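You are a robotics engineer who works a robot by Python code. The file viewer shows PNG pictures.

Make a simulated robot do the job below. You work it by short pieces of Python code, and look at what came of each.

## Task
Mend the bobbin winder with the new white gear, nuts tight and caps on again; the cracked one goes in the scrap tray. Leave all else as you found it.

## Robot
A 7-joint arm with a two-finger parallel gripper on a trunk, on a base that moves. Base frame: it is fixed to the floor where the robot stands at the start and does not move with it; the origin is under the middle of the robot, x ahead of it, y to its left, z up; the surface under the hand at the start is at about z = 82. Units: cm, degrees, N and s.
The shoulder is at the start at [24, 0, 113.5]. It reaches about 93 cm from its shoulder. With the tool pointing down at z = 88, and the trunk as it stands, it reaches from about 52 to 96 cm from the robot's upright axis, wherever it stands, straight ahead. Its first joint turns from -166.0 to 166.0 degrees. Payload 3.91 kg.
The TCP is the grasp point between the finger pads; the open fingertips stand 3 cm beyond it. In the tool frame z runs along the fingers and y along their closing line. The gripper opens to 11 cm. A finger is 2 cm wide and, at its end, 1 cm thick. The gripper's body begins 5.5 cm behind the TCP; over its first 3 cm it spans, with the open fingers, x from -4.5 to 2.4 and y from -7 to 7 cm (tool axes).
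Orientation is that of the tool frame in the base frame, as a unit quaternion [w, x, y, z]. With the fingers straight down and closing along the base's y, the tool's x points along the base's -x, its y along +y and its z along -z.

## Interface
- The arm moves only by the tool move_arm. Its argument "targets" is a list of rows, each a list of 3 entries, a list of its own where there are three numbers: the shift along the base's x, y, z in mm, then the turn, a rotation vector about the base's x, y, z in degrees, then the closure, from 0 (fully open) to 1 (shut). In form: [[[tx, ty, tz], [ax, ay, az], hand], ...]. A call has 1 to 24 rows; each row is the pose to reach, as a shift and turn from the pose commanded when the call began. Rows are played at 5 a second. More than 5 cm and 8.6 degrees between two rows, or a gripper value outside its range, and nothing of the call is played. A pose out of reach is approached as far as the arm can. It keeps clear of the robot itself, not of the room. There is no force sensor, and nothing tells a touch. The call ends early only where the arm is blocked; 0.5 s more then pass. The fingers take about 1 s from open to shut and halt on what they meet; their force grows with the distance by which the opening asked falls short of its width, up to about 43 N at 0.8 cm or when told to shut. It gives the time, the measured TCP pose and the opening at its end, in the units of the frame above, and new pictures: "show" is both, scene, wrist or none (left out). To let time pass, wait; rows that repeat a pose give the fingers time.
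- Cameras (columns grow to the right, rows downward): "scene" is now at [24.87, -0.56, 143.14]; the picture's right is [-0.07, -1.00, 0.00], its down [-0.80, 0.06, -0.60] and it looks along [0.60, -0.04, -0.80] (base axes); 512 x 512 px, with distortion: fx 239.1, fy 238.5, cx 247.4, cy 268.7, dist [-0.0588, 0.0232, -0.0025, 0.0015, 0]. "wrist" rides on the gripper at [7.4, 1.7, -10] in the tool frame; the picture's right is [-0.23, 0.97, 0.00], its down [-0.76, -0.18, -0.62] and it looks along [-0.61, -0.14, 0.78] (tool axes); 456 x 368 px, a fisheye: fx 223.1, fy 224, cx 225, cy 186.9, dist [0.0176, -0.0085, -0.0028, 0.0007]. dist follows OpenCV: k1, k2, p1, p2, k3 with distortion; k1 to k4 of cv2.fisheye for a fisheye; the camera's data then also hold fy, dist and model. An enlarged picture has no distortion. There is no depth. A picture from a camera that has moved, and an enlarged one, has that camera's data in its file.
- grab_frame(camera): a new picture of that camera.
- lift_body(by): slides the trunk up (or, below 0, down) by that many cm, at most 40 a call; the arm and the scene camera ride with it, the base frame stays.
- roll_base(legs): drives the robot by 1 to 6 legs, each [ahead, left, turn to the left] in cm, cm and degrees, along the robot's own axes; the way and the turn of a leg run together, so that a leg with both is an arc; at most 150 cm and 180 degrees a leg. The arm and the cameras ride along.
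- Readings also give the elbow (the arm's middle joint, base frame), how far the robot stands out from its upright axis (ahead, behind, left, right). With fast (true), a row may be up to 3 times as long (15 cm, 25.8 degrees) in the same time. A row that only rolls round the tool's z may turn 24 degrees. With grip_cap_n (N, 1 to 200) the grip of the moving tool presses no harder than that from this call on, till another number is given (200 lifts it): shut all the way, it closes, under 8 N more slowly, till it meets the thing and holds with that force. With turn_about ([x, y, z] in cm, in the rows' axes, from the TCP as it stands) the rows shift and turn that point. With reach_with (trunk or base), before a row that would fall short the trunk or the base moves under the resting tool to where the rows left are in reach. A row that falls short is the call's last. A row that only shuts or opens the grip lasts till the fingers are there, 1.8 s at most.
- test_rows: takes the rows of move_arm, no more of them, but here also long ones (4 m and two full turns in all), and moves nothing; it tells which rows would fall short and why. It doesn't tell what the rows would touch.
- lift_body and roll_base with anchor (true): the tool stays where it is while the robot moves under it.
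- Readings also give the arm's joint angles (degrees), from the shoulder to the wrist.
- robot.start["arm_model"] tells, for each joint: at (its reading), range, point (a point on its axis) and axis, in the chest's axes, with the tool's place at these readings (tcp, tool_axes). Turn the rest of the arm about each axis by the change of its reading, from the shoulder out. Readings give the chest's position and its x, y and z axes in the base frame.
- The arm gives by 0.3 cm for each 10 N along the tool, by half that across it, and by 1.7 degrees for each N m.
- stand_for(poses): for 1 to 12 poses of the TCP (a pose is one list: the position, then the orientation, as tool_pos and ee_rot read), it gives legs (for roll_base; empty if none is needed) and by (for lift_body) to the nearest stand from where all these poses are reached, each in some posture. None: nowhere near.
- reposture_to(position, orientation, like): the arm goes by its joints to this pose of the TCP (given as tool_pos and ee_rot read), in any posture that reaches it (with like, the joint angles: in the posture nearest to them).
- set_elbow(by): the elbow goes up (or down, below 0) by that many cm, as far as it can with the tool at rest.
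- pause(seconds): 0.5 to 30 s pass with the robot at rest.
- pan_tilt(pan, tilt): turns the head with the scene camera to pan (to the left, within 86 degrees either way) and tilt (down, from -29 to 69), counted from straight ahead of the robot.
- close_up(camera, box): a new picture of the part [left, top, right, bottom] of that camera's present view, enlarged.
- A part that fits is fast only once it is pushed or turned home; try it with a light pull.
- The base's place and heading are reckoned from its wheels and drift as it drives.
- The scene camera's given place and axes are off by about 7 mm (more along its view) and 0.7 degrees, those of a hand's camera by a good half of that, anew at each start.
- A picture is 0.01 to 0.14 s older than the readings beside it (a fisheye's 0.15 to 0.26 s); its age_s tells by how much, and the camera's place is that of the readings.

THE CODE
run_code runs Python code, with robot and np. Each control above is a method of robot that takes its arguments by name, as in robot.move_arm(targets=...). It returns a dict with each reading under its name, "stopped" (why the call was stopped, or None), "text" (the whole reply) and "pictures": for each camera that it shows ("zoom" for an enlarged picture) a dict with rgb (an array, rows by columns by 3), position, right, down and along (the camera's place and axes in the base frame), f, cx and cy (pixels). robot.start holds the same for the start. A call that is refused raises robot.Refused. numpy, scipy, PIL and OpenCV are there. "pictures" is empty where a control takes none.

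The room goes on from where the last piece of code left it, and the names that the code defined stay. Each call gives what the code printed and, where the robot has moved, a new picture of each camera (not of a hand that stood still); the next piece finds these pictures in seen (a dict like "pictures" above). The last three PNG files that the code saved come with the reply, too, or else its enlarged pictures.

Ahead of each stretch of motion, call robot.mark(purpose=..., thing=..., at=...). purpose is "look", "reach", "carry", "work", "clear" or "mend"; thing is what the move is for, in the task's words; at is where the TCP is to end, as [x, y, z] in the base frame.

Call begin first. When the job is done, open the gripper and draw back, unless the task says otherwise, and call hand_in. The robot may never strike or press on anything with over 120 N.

Request:
begin()

```text
The code runs in /workdir/runs/start0.
clock: 0.0
tool_pos: [56.68, 42.39, 111.73]
ee_rot: [0.001, 0.0, 1.0, 0.0]
grip_width: 11.01
joint angles: [-94.5, 94.2, 66.4, 87.6, -93.6, -113.7, 5.3]
elbow: [24.64, 36.04, 117.77]
trunk travel left (down, up): [-65.0, 3.2]
robot x, y, heading: [-0.18, -0.16, 0.0]
stands out: [61.3, 34.0, 49.5, 34.0]
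chest position: [13.97, -0.04, 113.48]
chest axes: [[1.0, 0.0, 0.0], [0.0, 1.0, 0.0], [0.0, 0.0, 1.0]]
head pan, tilt: [-4.0, 53.2]
at 0 s; pictures: scene, wrist
```

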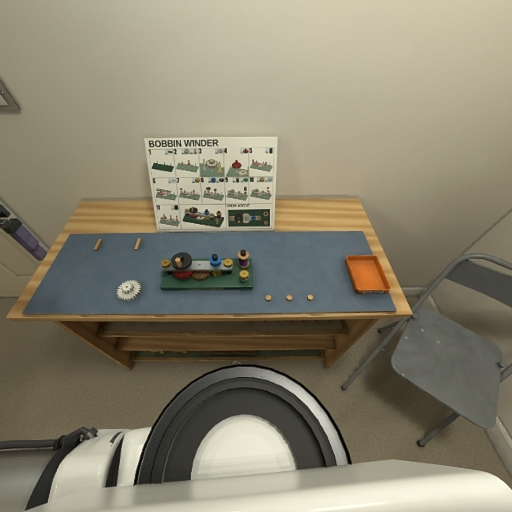

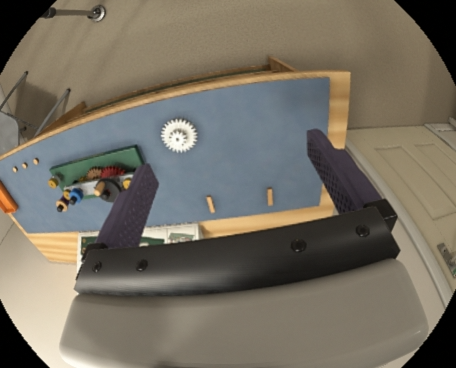

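```python
import numpy as np, cv2
from PIL import Image
print(robot.start.keys())
print(robot.start['arm_model'])
for k,v in robot.start['pictures'].items():
    print(k,{a:(b if a!='rgb' else b.shape) for a,b in v.items()})
def zoom(cam,box,name,scale=1):
    r=robot.close_up(camera=cam,box=list(box))
    p=r['pictures']['zoom']
    im=Image.fromarray(p['rgb'])
    if scale!=1: im=im.resize((int(im.width*scale),int(im.height*scale)),Image.LANCZOS)
    im.save(name)
    return p
z1=zoom('scene',[140,115,285,250],'z1.png',2)
z2=zoom('scene',[155,225,265,305],'z2.png',2)
print({a:(b if a!='rgb' else b.shape) for a,b in z2.items()})
```

```text
dict_keys(['stopped', 'text', 'clock', 'tool_pos', 'ee_rot', 'grip_width', 'joint angles', 'elbow', 'trunk travel left (down, up)', 'robot x, y, heading', 'stands out', 'chest position', 'chest axes', 'head pan, tilt', 'pictures', 'arm_model'])
{'at': [-94.52, 94.23, 66.42, 87.61, -93.57, -113.65, 5.27], 'range': [[-164.0, 164.0], [-66.0, 124.0], [-147.0, 147.0], [2.0, 147.0], [-164.0, 164.0], [-115.0, 115.0], [-172.0, 172.0]], 'point': [[10.0, 0.0, 10.0], [10.0, 0.0, 0.0], [9.15, 10.74, 0.8], [10.4, 35.94, 4.06], [20.5, 40.41, 8.89], [42.82, 42.47, 18.72], [42.82, 42.47, 11.72]], 'axis': [[0.0, 0.0, -1.0], [0.9969, 0.0788, 0.0], [-0.0785, 0.9942, 0.0737], [0.3934, 0.0988, -0.914], [0.9119, 0.0842, 0.4016], [0.092, -0.9958, 0.0], [0.0005, 0.0, -1.0]], 'slides': [False, False, False, False, False, False, False], 'tcp': [42.83, 42.47, -1.78], 'tool_axes': [[-1.0, 0.0, -0.0005], [0.0, 1.0, 0.0], [0.0005, 0.0, -1.0]]}
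scene {'position': array([ 24.87,  -0.56, 143.14]), 'right': array([-0.0702, -0.9975,  0.    ]), 'down': array([-0.7986,  0.0562, -0.5993]), 'along': array([ 0.5978, -0.0421, -0.8005]), 'f': 239.1, 'cx': 247.4, 'cy': 268.7, 'fy': 238.5, 'dist': array([-0.0588,  0.0232, -0.0025,  0.0015,  0.    ]), 'model': 'radial', 'age_s': 0.101, 'rgb': (512, 512, 3)}
wrist {'position': array([ 49.54,  44.22, 121.67]), 'right': array([2.260e-01, 9.742e-01, 9.000e-04]), 'down': array([ 0.7612, -0.1772,  0.6238]), 'along': array([ 0.6078, -0.1403, -0.7816]), 'f': 223.1, 'cx': 225.0, 'cy': 186.9, 'fy': 224.0, 'dist': array([ 0.0176, -0.0085, -0.0028,  0.0007]), 'model': 'fisheye', 'age_s': 0.219, 'rgb': (368, 456, 3)}
{'position': array([ 24.87,  -0.56, 143.14]), 'right': array([-0.0702, -0.9975,  0.    ]), 'down': array([-0.7986,  0.0562, -0.5993]), 'along': array([ 0.5978, -0.0421, -0.8005]), 'f': 1101.6, 'cx': 430.8, 'cy': 272.5, 'age_s': 0.101, 'rgb': (512, 512, 3)}
at 0 s; pictures: z1.png, z2.png
```

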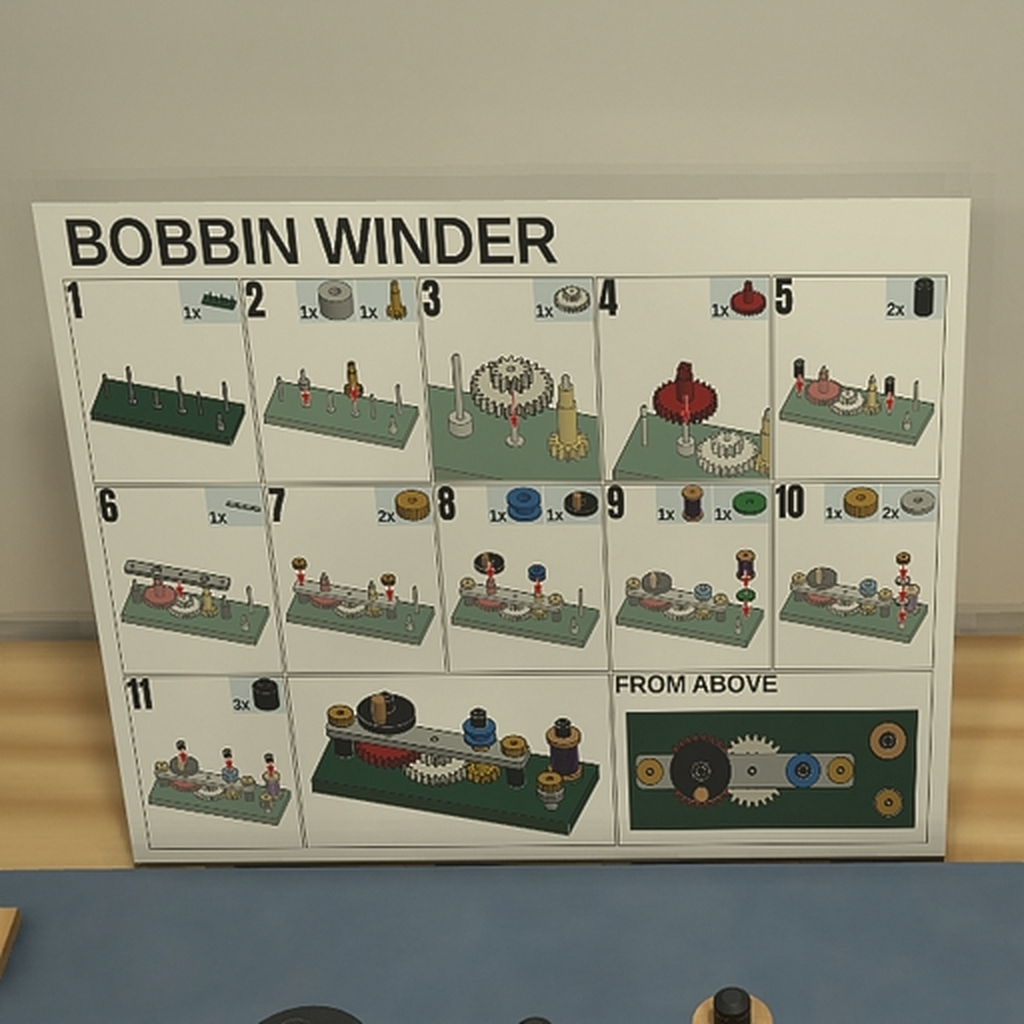

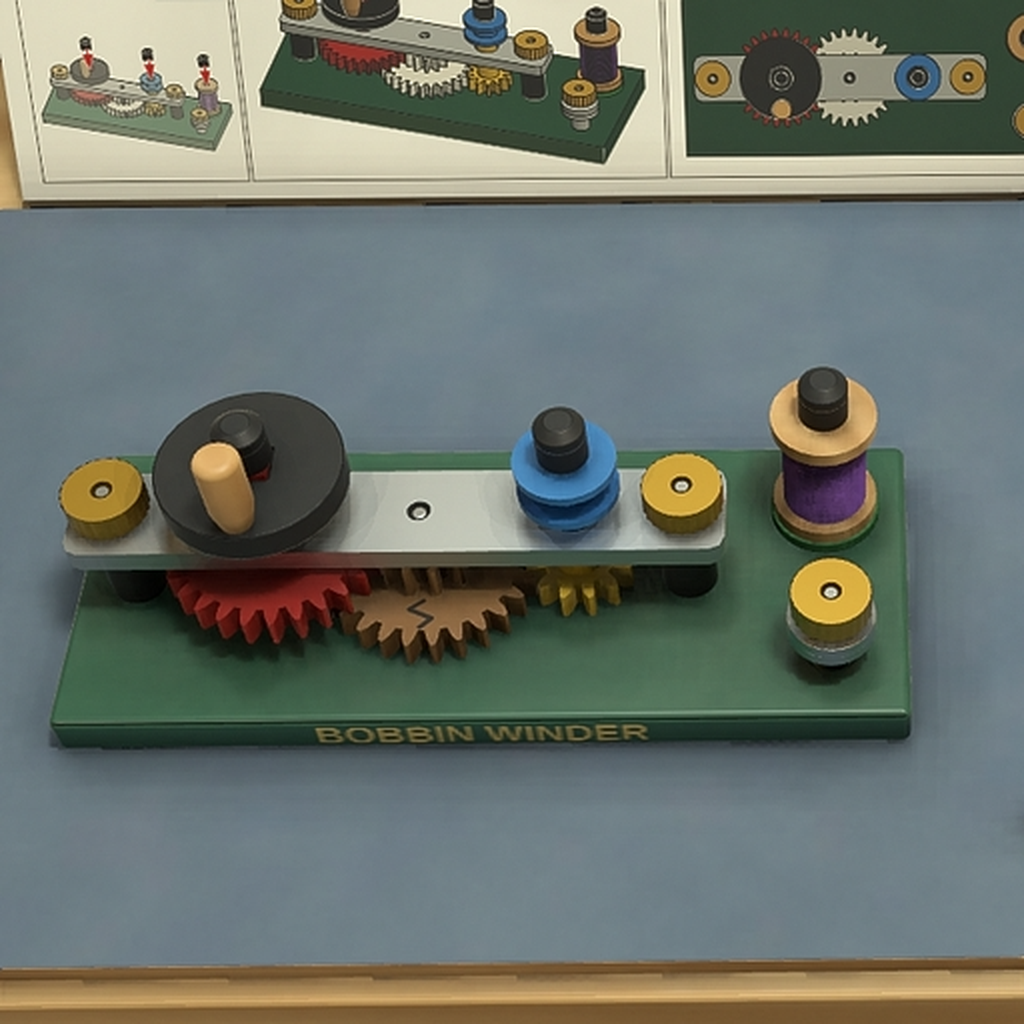

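```python
z=zoom('scene',[146,145,216,208],'a.png',2)
z=zoom('scene',[210,145,280,208],'b.png',2)
z=zoom('scene',[155,185,240,240],'c.png',2)
```

```text
at 0 s; pictures: a.png, b.png, c.png
```

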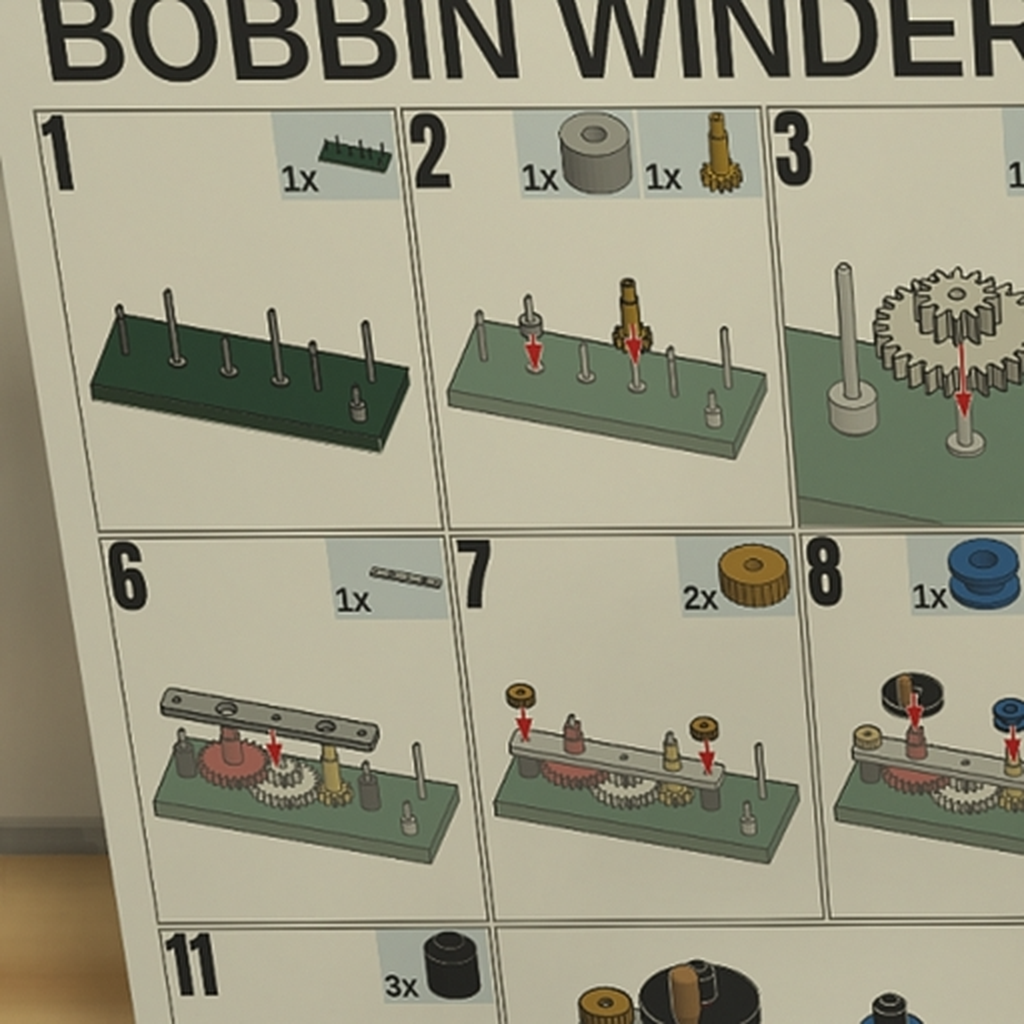

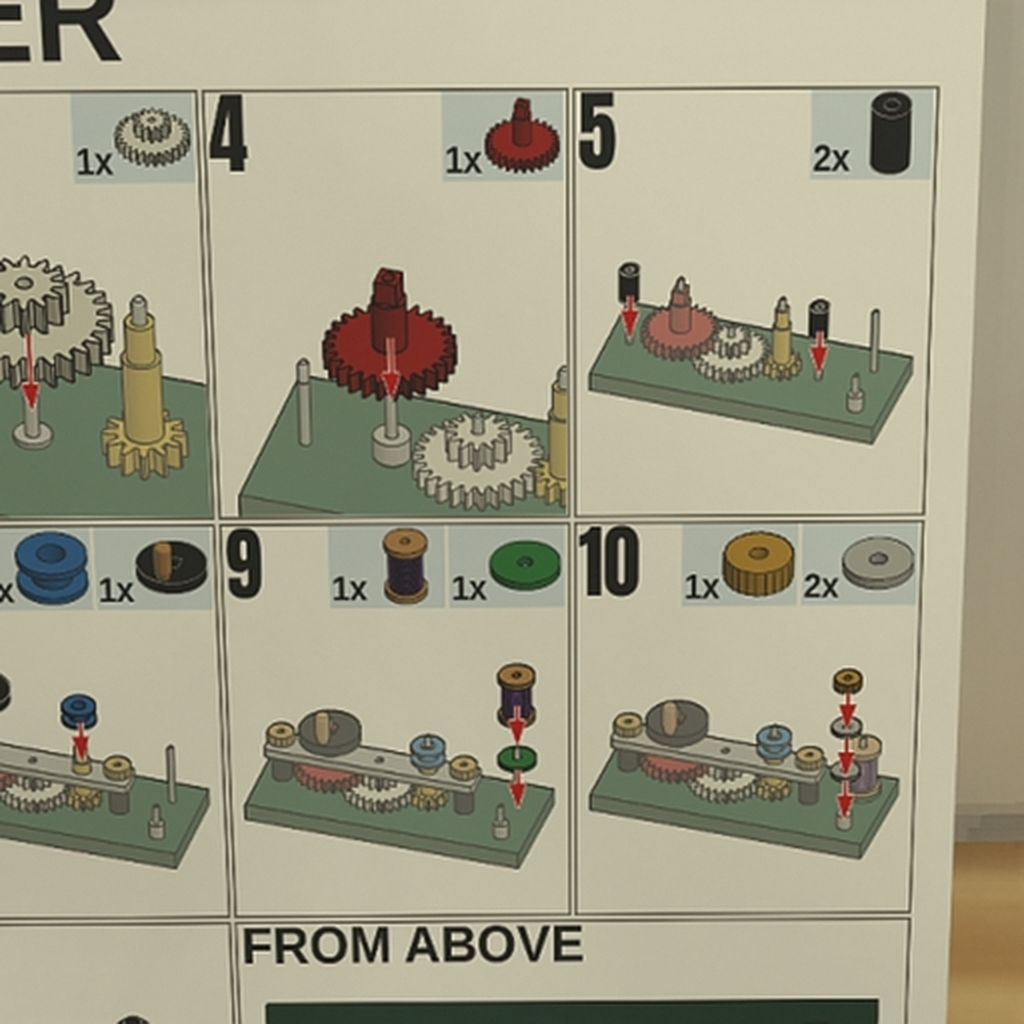

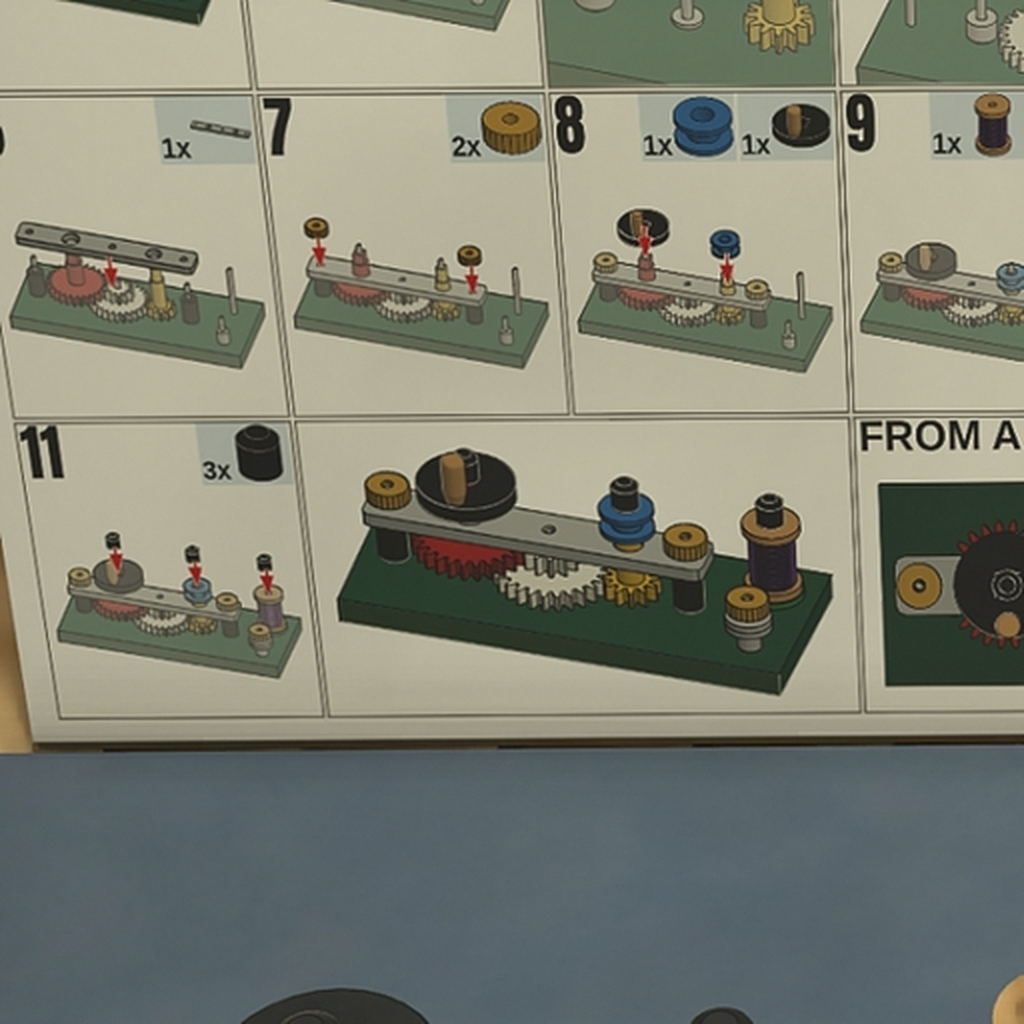

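```python
z=zoom('scene',[75,225,160,310],'a.png',2)
z=zoom('scene',[250,235,400,320],'b.png',2)
z=zoom('scene',[212,190,282,240],'c.png',2)
```

```text
at 0 s; pictures: a.png, b.png, c.png
```

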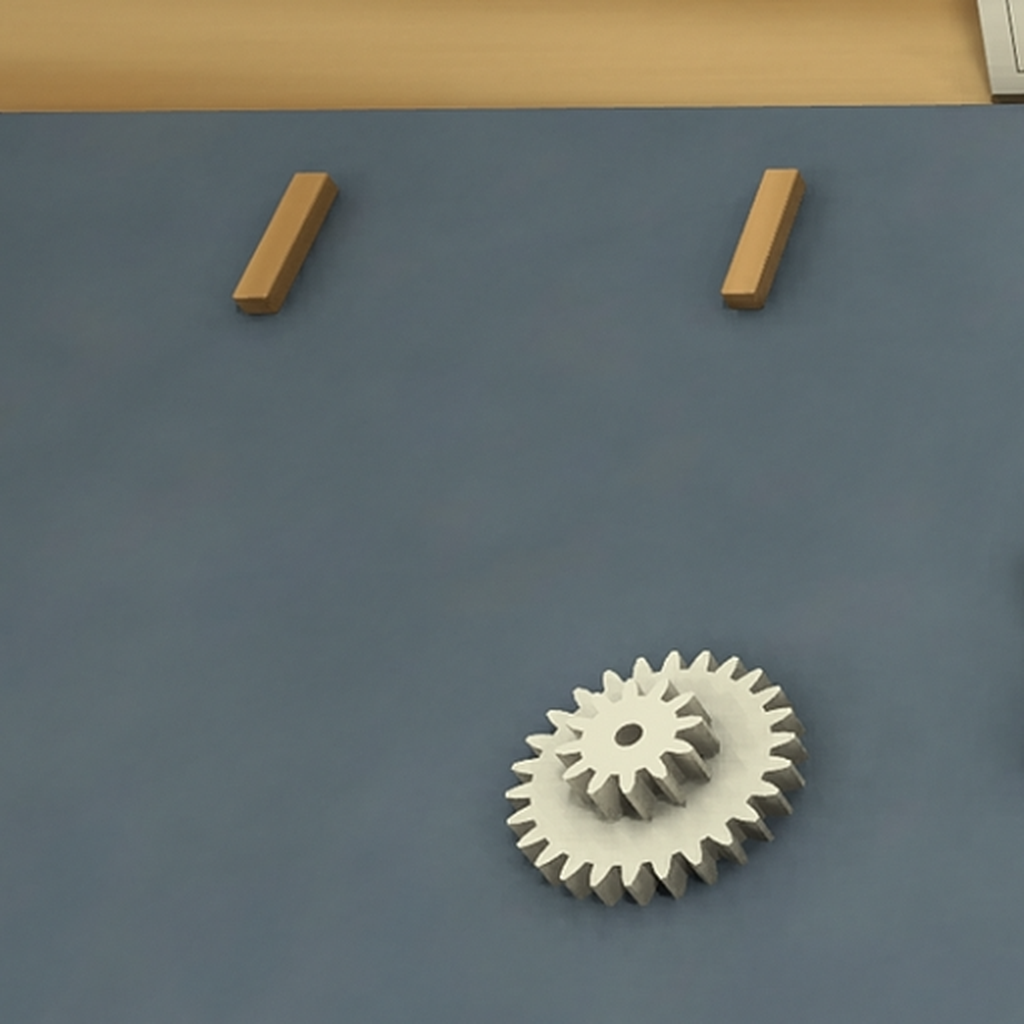

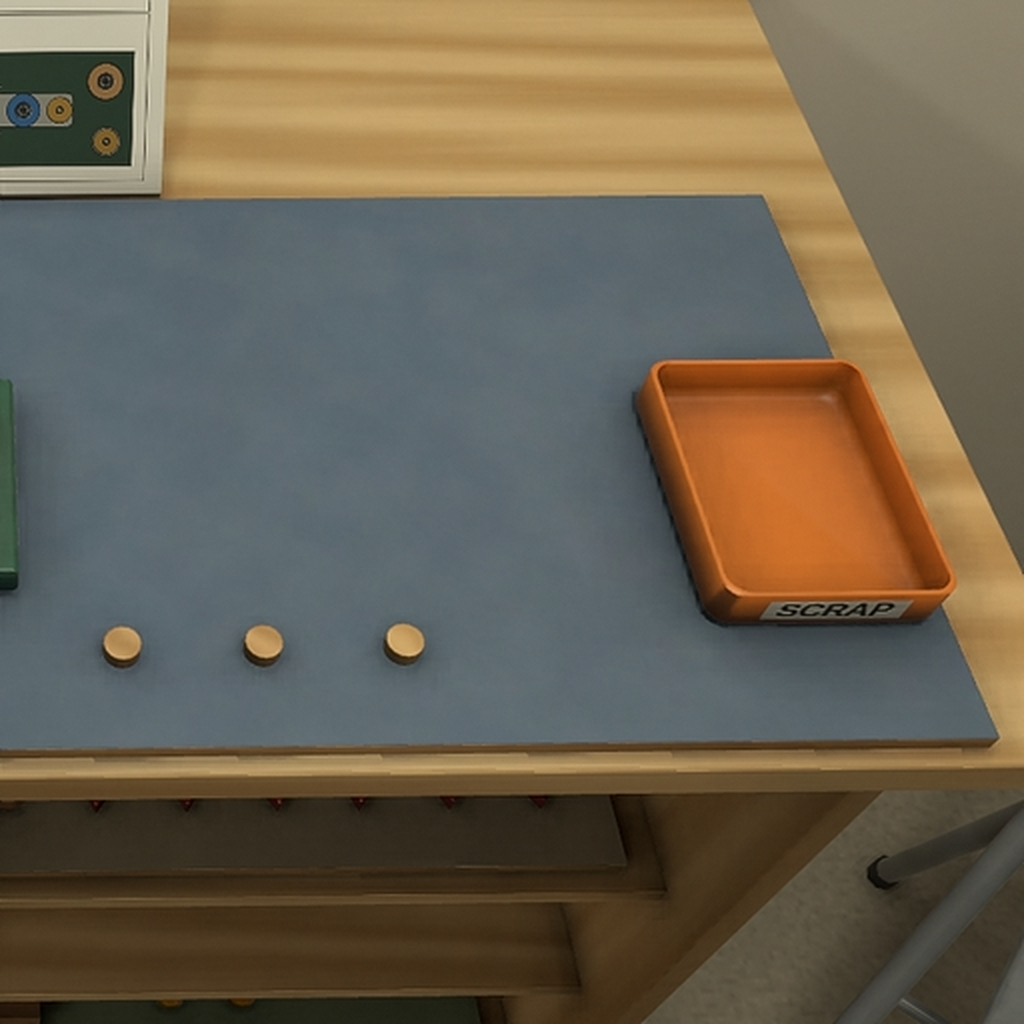

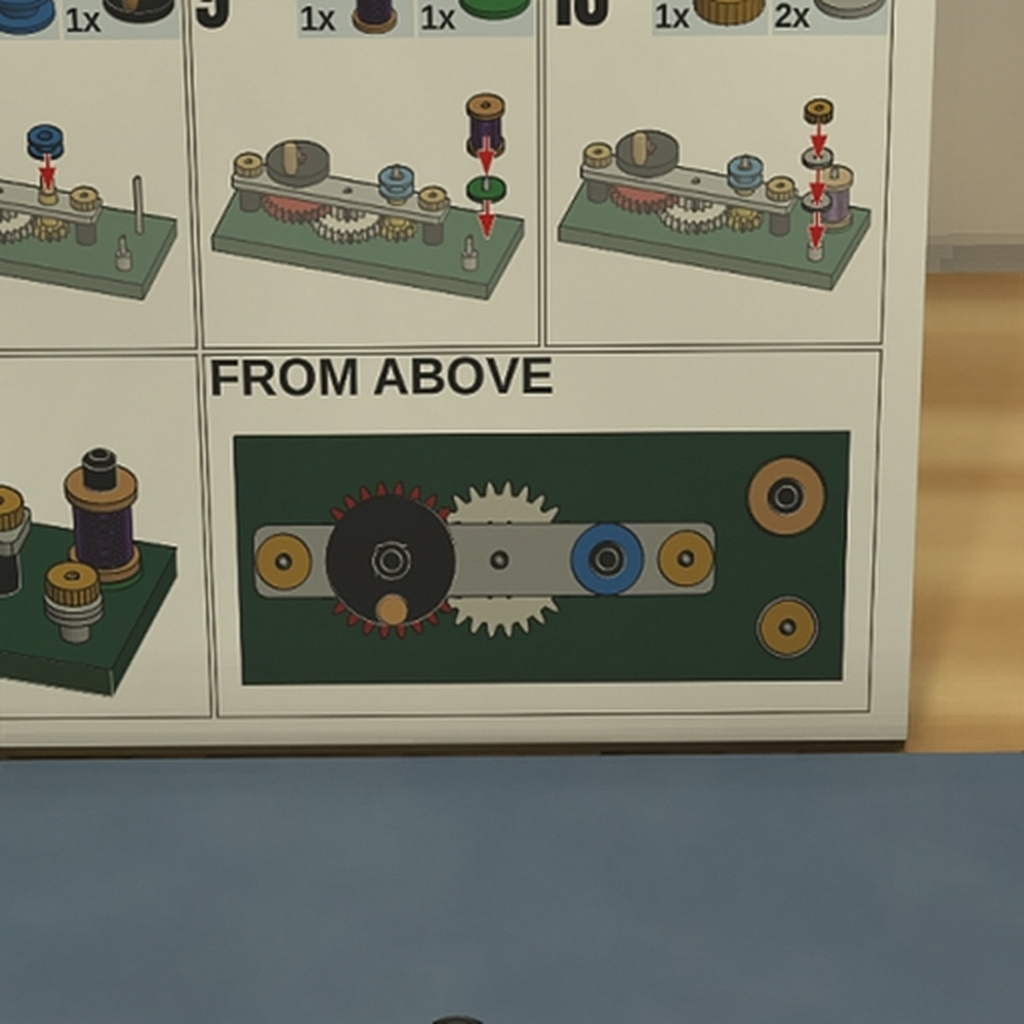

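```python
Z={}
Z['s0_L']=zoom('scene',[157,243,213,299],'a.png',2)
Z['s0_R']=zoom('scene',[203,243,259,299],'b.png',2)
Z['w0']=zoom('wrist',[40,125,160,225],'c.png',2)
for k,p in Z.items(): print(k,{a:(b if a!='rgb' else b.shape) for a,b in p.items()})
```

```text
s0_L {'position': array([ 24.87,  -0.56, 143.14]), 'right': array([-0.0702, -0.9975,  0.    ]), 'down': array([-0.7986,  0.0562, -0.5993]), 'along': array([ 0.5978, -0.0421, -0.8005]), 'f': 2147.8, 'cx': 821.3, 'cy': 234.1, 'age_s': 0.101, 'rgb': (512, 512, 3)}
s0_R {'position': array([ 24.87,  -0.56, 143.14]), 'right': array([-0.0702, -0.9975,  0.    ]), 'down': array([-0.7986,  0.0562, -0.5993]), 'along': array([ 0.5978, -0.0421, -0.8005]), 'f': 2174.2, 'cx': 405.8, 'cy': 234.2, 'age_s': 0.101, 'rgb': (512, 512, 3)}
w0 {'position': array([ 49.54,  44.22, 121.67]), 'right': array([2.260e-01, 9.742e-01, 9.000e-04]), 'down': array([ 0.7612, -0.1772,  0.6238]), 'along': array([ 0.6078, -0.1403, -0.7816]), 'f': 556.3, 'cx': 622.6, 'cy': 269.2, 'age_s': 0.219, 'rgb': (456, 456, 3)}
at 0 s; pictures: a.png, b.png, c.png
```

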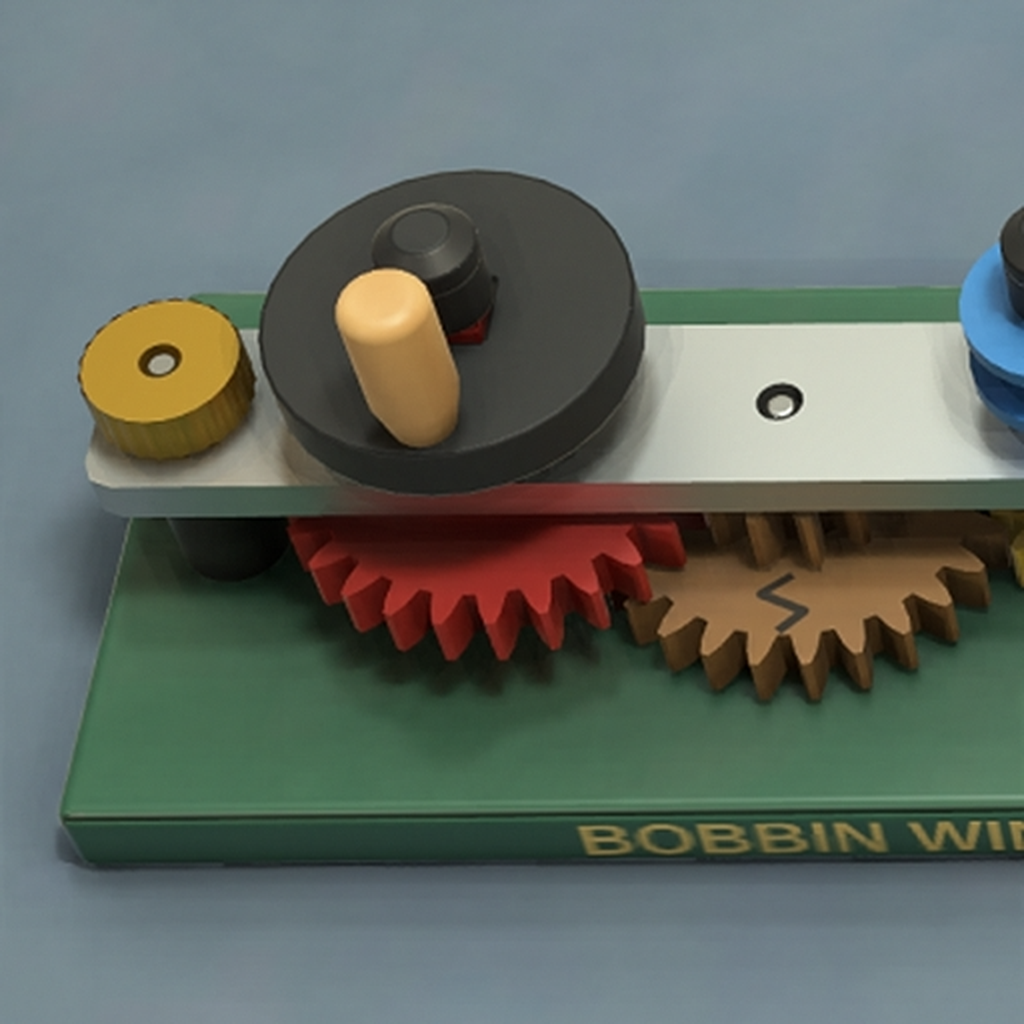

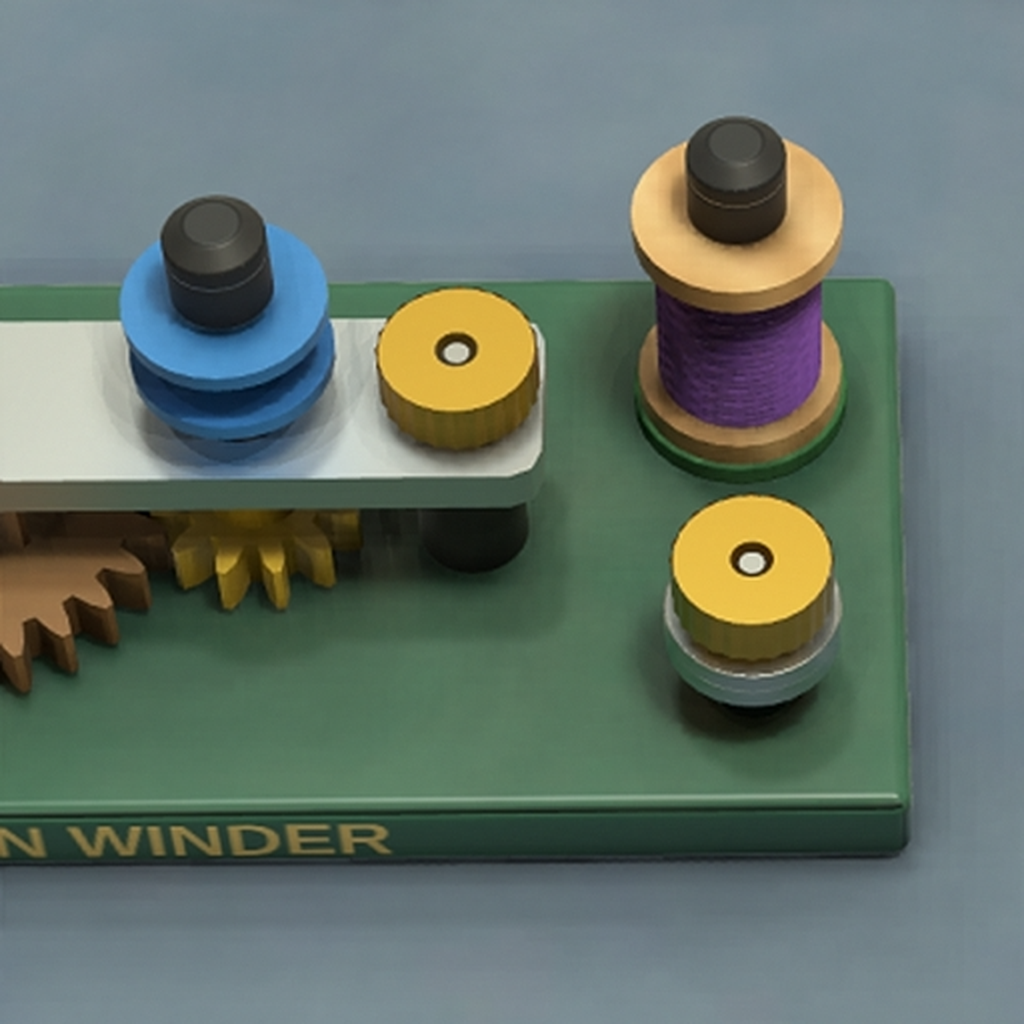

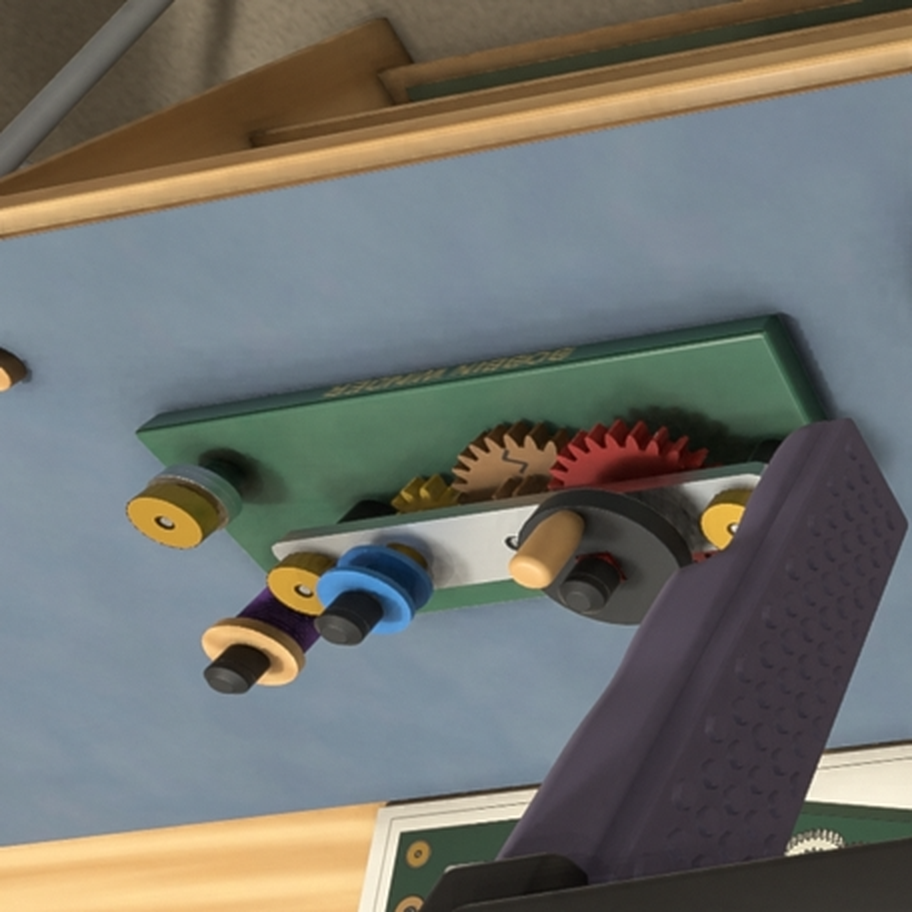

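```python
from scipy.spatial.transform import Rotation as Rot
from scipy.optimize import least_squares
def ray(p,u,v,s=2):
    # u,v in pixel coords of picture scaled by s (pixel-edge convention)
    u=(u+0.5)/s-0.5; v=(v+0.5)/s-0.5
    x=(u-p['cx'])/p['f']; y=(v-p['cy'])/p.get('fy',p['f'])
    if 'dist' in p:
        K=np.array([[p['f'],0,p['cx']],[0,p['fy'],p['cy']],[0,0,1]])
        pt=np.array([[[u,v]]],float)
        if p['model']=='fisheye': x,y=cv2.fisheye.undistortPoints(pt,K,np.array(p['dist']))[0,0]
        else: x,y=cv2.undistortPoints(pt,K,np.array(p['dist']))[0,0]
    d=p['along']+x*p['right']+y*p['down']
    return np.array(p['position']),d/np.linalg.norm(d)
def onz(p,u,v,z,s=2):
    o,d=ray(p,u,v,s); return o+d*(z-o[2])/d[2]
def tri(rays):
    A=np.zeros((3,3));b=np.zeros(3)
    for o,d in rays:
        M=np.eye(3)-np.outer(d,d);A+=M;b+=M@o
    P=np.linalg.solve(A,b)
    return P,[np.linalg.norm(np.cross(P-o,d)) for o,d in rays]
def proj(p,P,s=2):
    P=np.atleast_2d(P)-p['position']
    c=np.stack([P@p['right'],P@p['down'],P@p['along']],1)
    if 'dist' in p:
        K=np.array([[p['f'],0,p['cx']],[0,p['fy'],p['cy']],[0,0,1]])
        if p['model']=='fisheye': uv=cv2.fisheye.projectPoints(c[None].astype(float),np.zeros(3),np.zeros(3),K,np.array(p['dist']))[0][0]
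        else: uv=cv2.projectPoints(c.astype(float),np.zeros(3),np.zeros(3),K,np.array(p['dist']))[0][:,0]
    else:
        uv=np.stack([p['cx']+p['f']*c[:,0]/c[:,2],p['cy']+p['f']*c[:,1]/c[:,2]],1)
    return (uv+0.5)*s-0.5
np.set_printoptions(precision=2,suppress=True,linewidth=150)
L,R,W=Z['s0_L'],Z['s0_R'],Z['w0']
pts={'capC':((L,420,231),(W,583,593)),'capB':((R,209,222),(W,337,628)),'capS':((R,735,143),(W,226,679)),
'nutR':((R,456,350),(W,303,589)),'nutT':((R,751,559),(W,164,521)),'nutL':((L,160,360),(W,735,528)),'mid':((L,779,401),(W,514,542)),
'handle':((L,384,303),(W,530,571)),'baseFL':((L,62,815),(W,768,329)),'baseFR':((R,905,802),(W,137,433)),'baseFLb':((L,85,863),(W,779,314))}
for k,v in pts.items():
    P,e=tri([ray(*a) for a in v]); print(k,P,np.array(e))
Z['s0_G']=zoom('scene',[105,266,153,314],'a.png',2)
Z['w0_G']=zoom('wrist',[150,105,210,165],'b.png',2)
Z['w0_B']=zoom('wrist',[190,150,300,240],'c.png',2)
```

```text
capC [69.5  15.44 91.8 ] [0.26 0.26]
capB [68.99  5.67 91.76] [0.27 0.27]
capS [71.36 -2.59 90.25] [0.28 0.28]
nutR [68.77  2.05 88.72] [0.39 0.39]
nutT [65.41 -2.48 87.26] [0.42 0.42]
nutL [69.63 20.2  89.04] [0.4 0.4]
mid [69.16 10.49 87.69] [0.41 0.41]
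handle [67.29 15.49 92.95] [0.39 0.39]
baseFL [64.45 22.42 83.91] [0.48 0.48]
baseFR [63.07 -4.82 83.62] [0.48 0.48]
baseFLb [64.42 22.41 82.59] [0.55 0.55]
at 0 s; pictures: a.png, b.png, c.png
```

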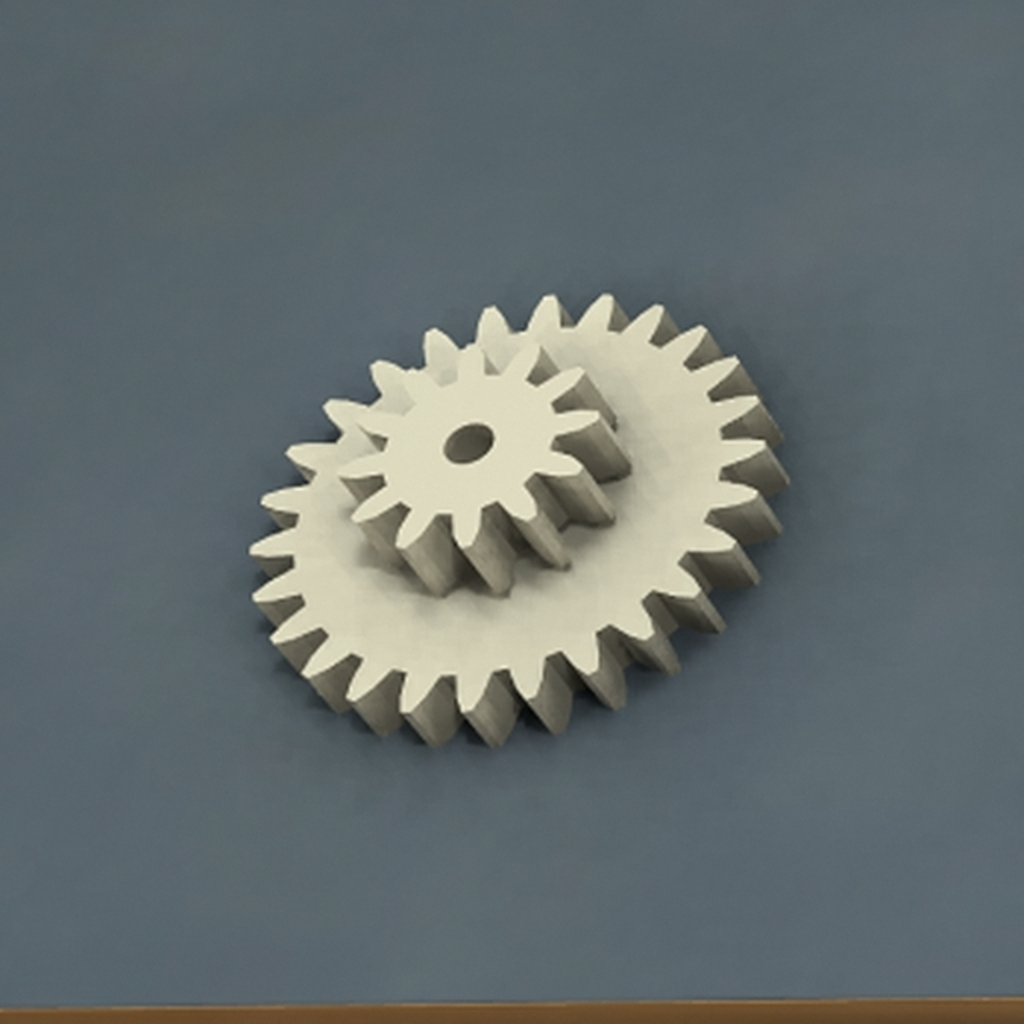

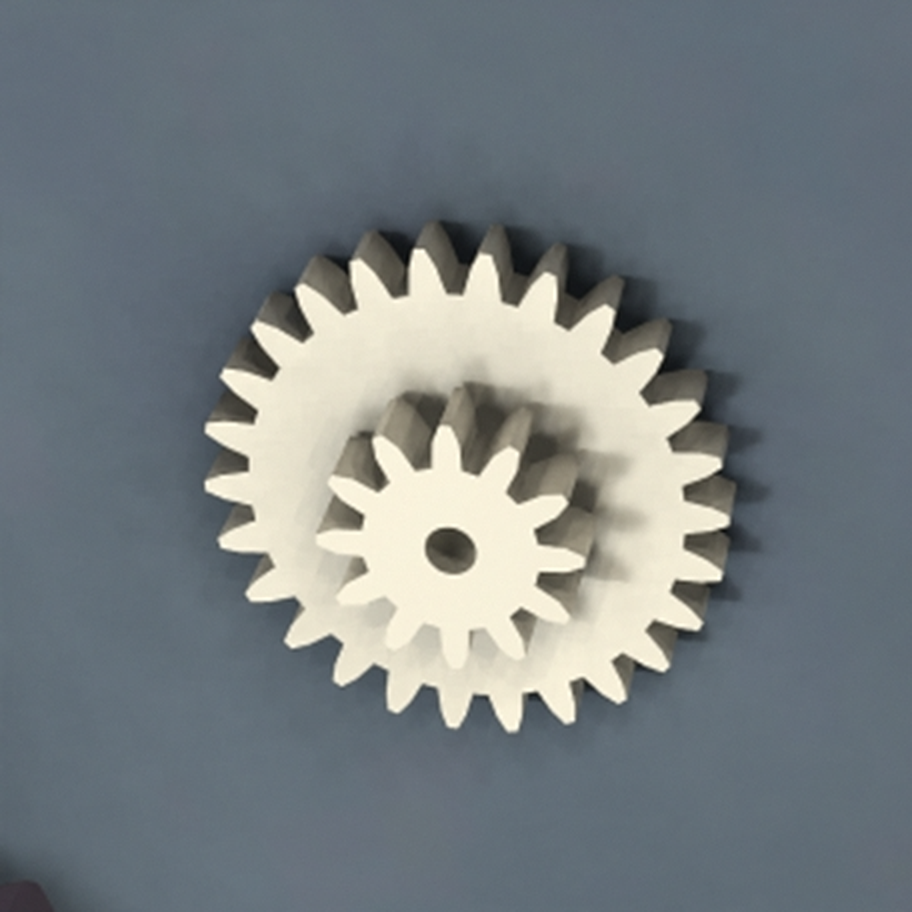

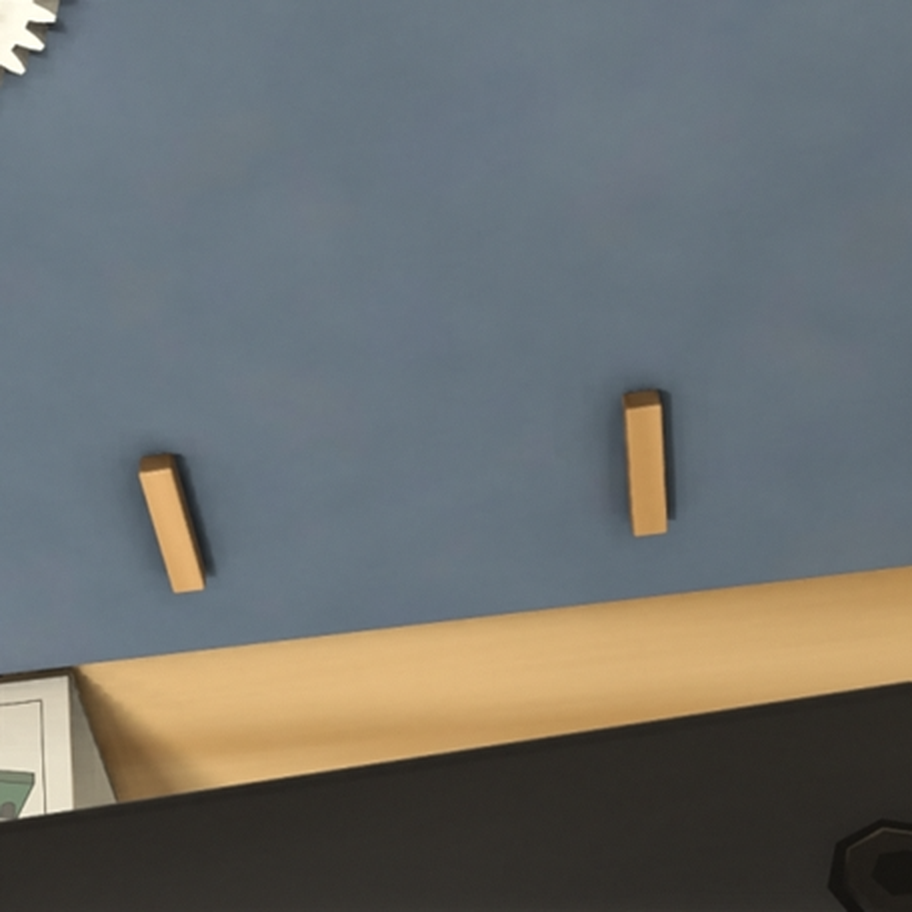

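```python
Z['w0_fL']=zoom('wrist',[110,150,180,220],'a.png',2)
Z['w0_fR']=zoom('wrist',[290,115,360,185],'b.png',2)
Image.fromarray(robot.start['pictures']['wrist']['rgb']).resize((456*2,368*2),Image.LANCZOS).save('c.png')
def Rq(q): return Rot.from_quat([q[1],q[2],q[3],q[0]]).as_matrix()
R0=Rq(robot.start['ee_rot']);t0=np.array(robot.start['tool_pos'])
for k,sg in (('w0_fL',-1),('w0_fR',1)):
    P=np.array([[x,sg*y,3] for x in(-1,1) for y in (5.5,6.5)])
    print(k,proj(Z[k],P@R0.T+t0))
w=robot.start['pictures']['wrist']
print(R0.T@(w['position']-t0),R0.T@w['right'],R0.T@w['down'],R0.T@w['along'])
print(robot.start['ee_rot'],robot.start['tool_pos'])
```

```text
w0_fL [[598.78 391.2 ]
 [455.91 419.25]
 [455.63 127.85]
 [302.58 160.62]]
w0_fR [[157.31 502.31]
 [313.39 471.66]
 [157.05 217.25]
 [327.47 180.76]]
[ 7.12  1.83 -9.95] [-0.23  0.97 -0.  ] [-0.76 -0.18 -0.62] [-0.61 -0.14  0.78]
[0.001, 0.0, 1.0, 0.0] [56.68, 42.39, 111.73]
at 0 s; pictures: a.png, b.png, c.png
```

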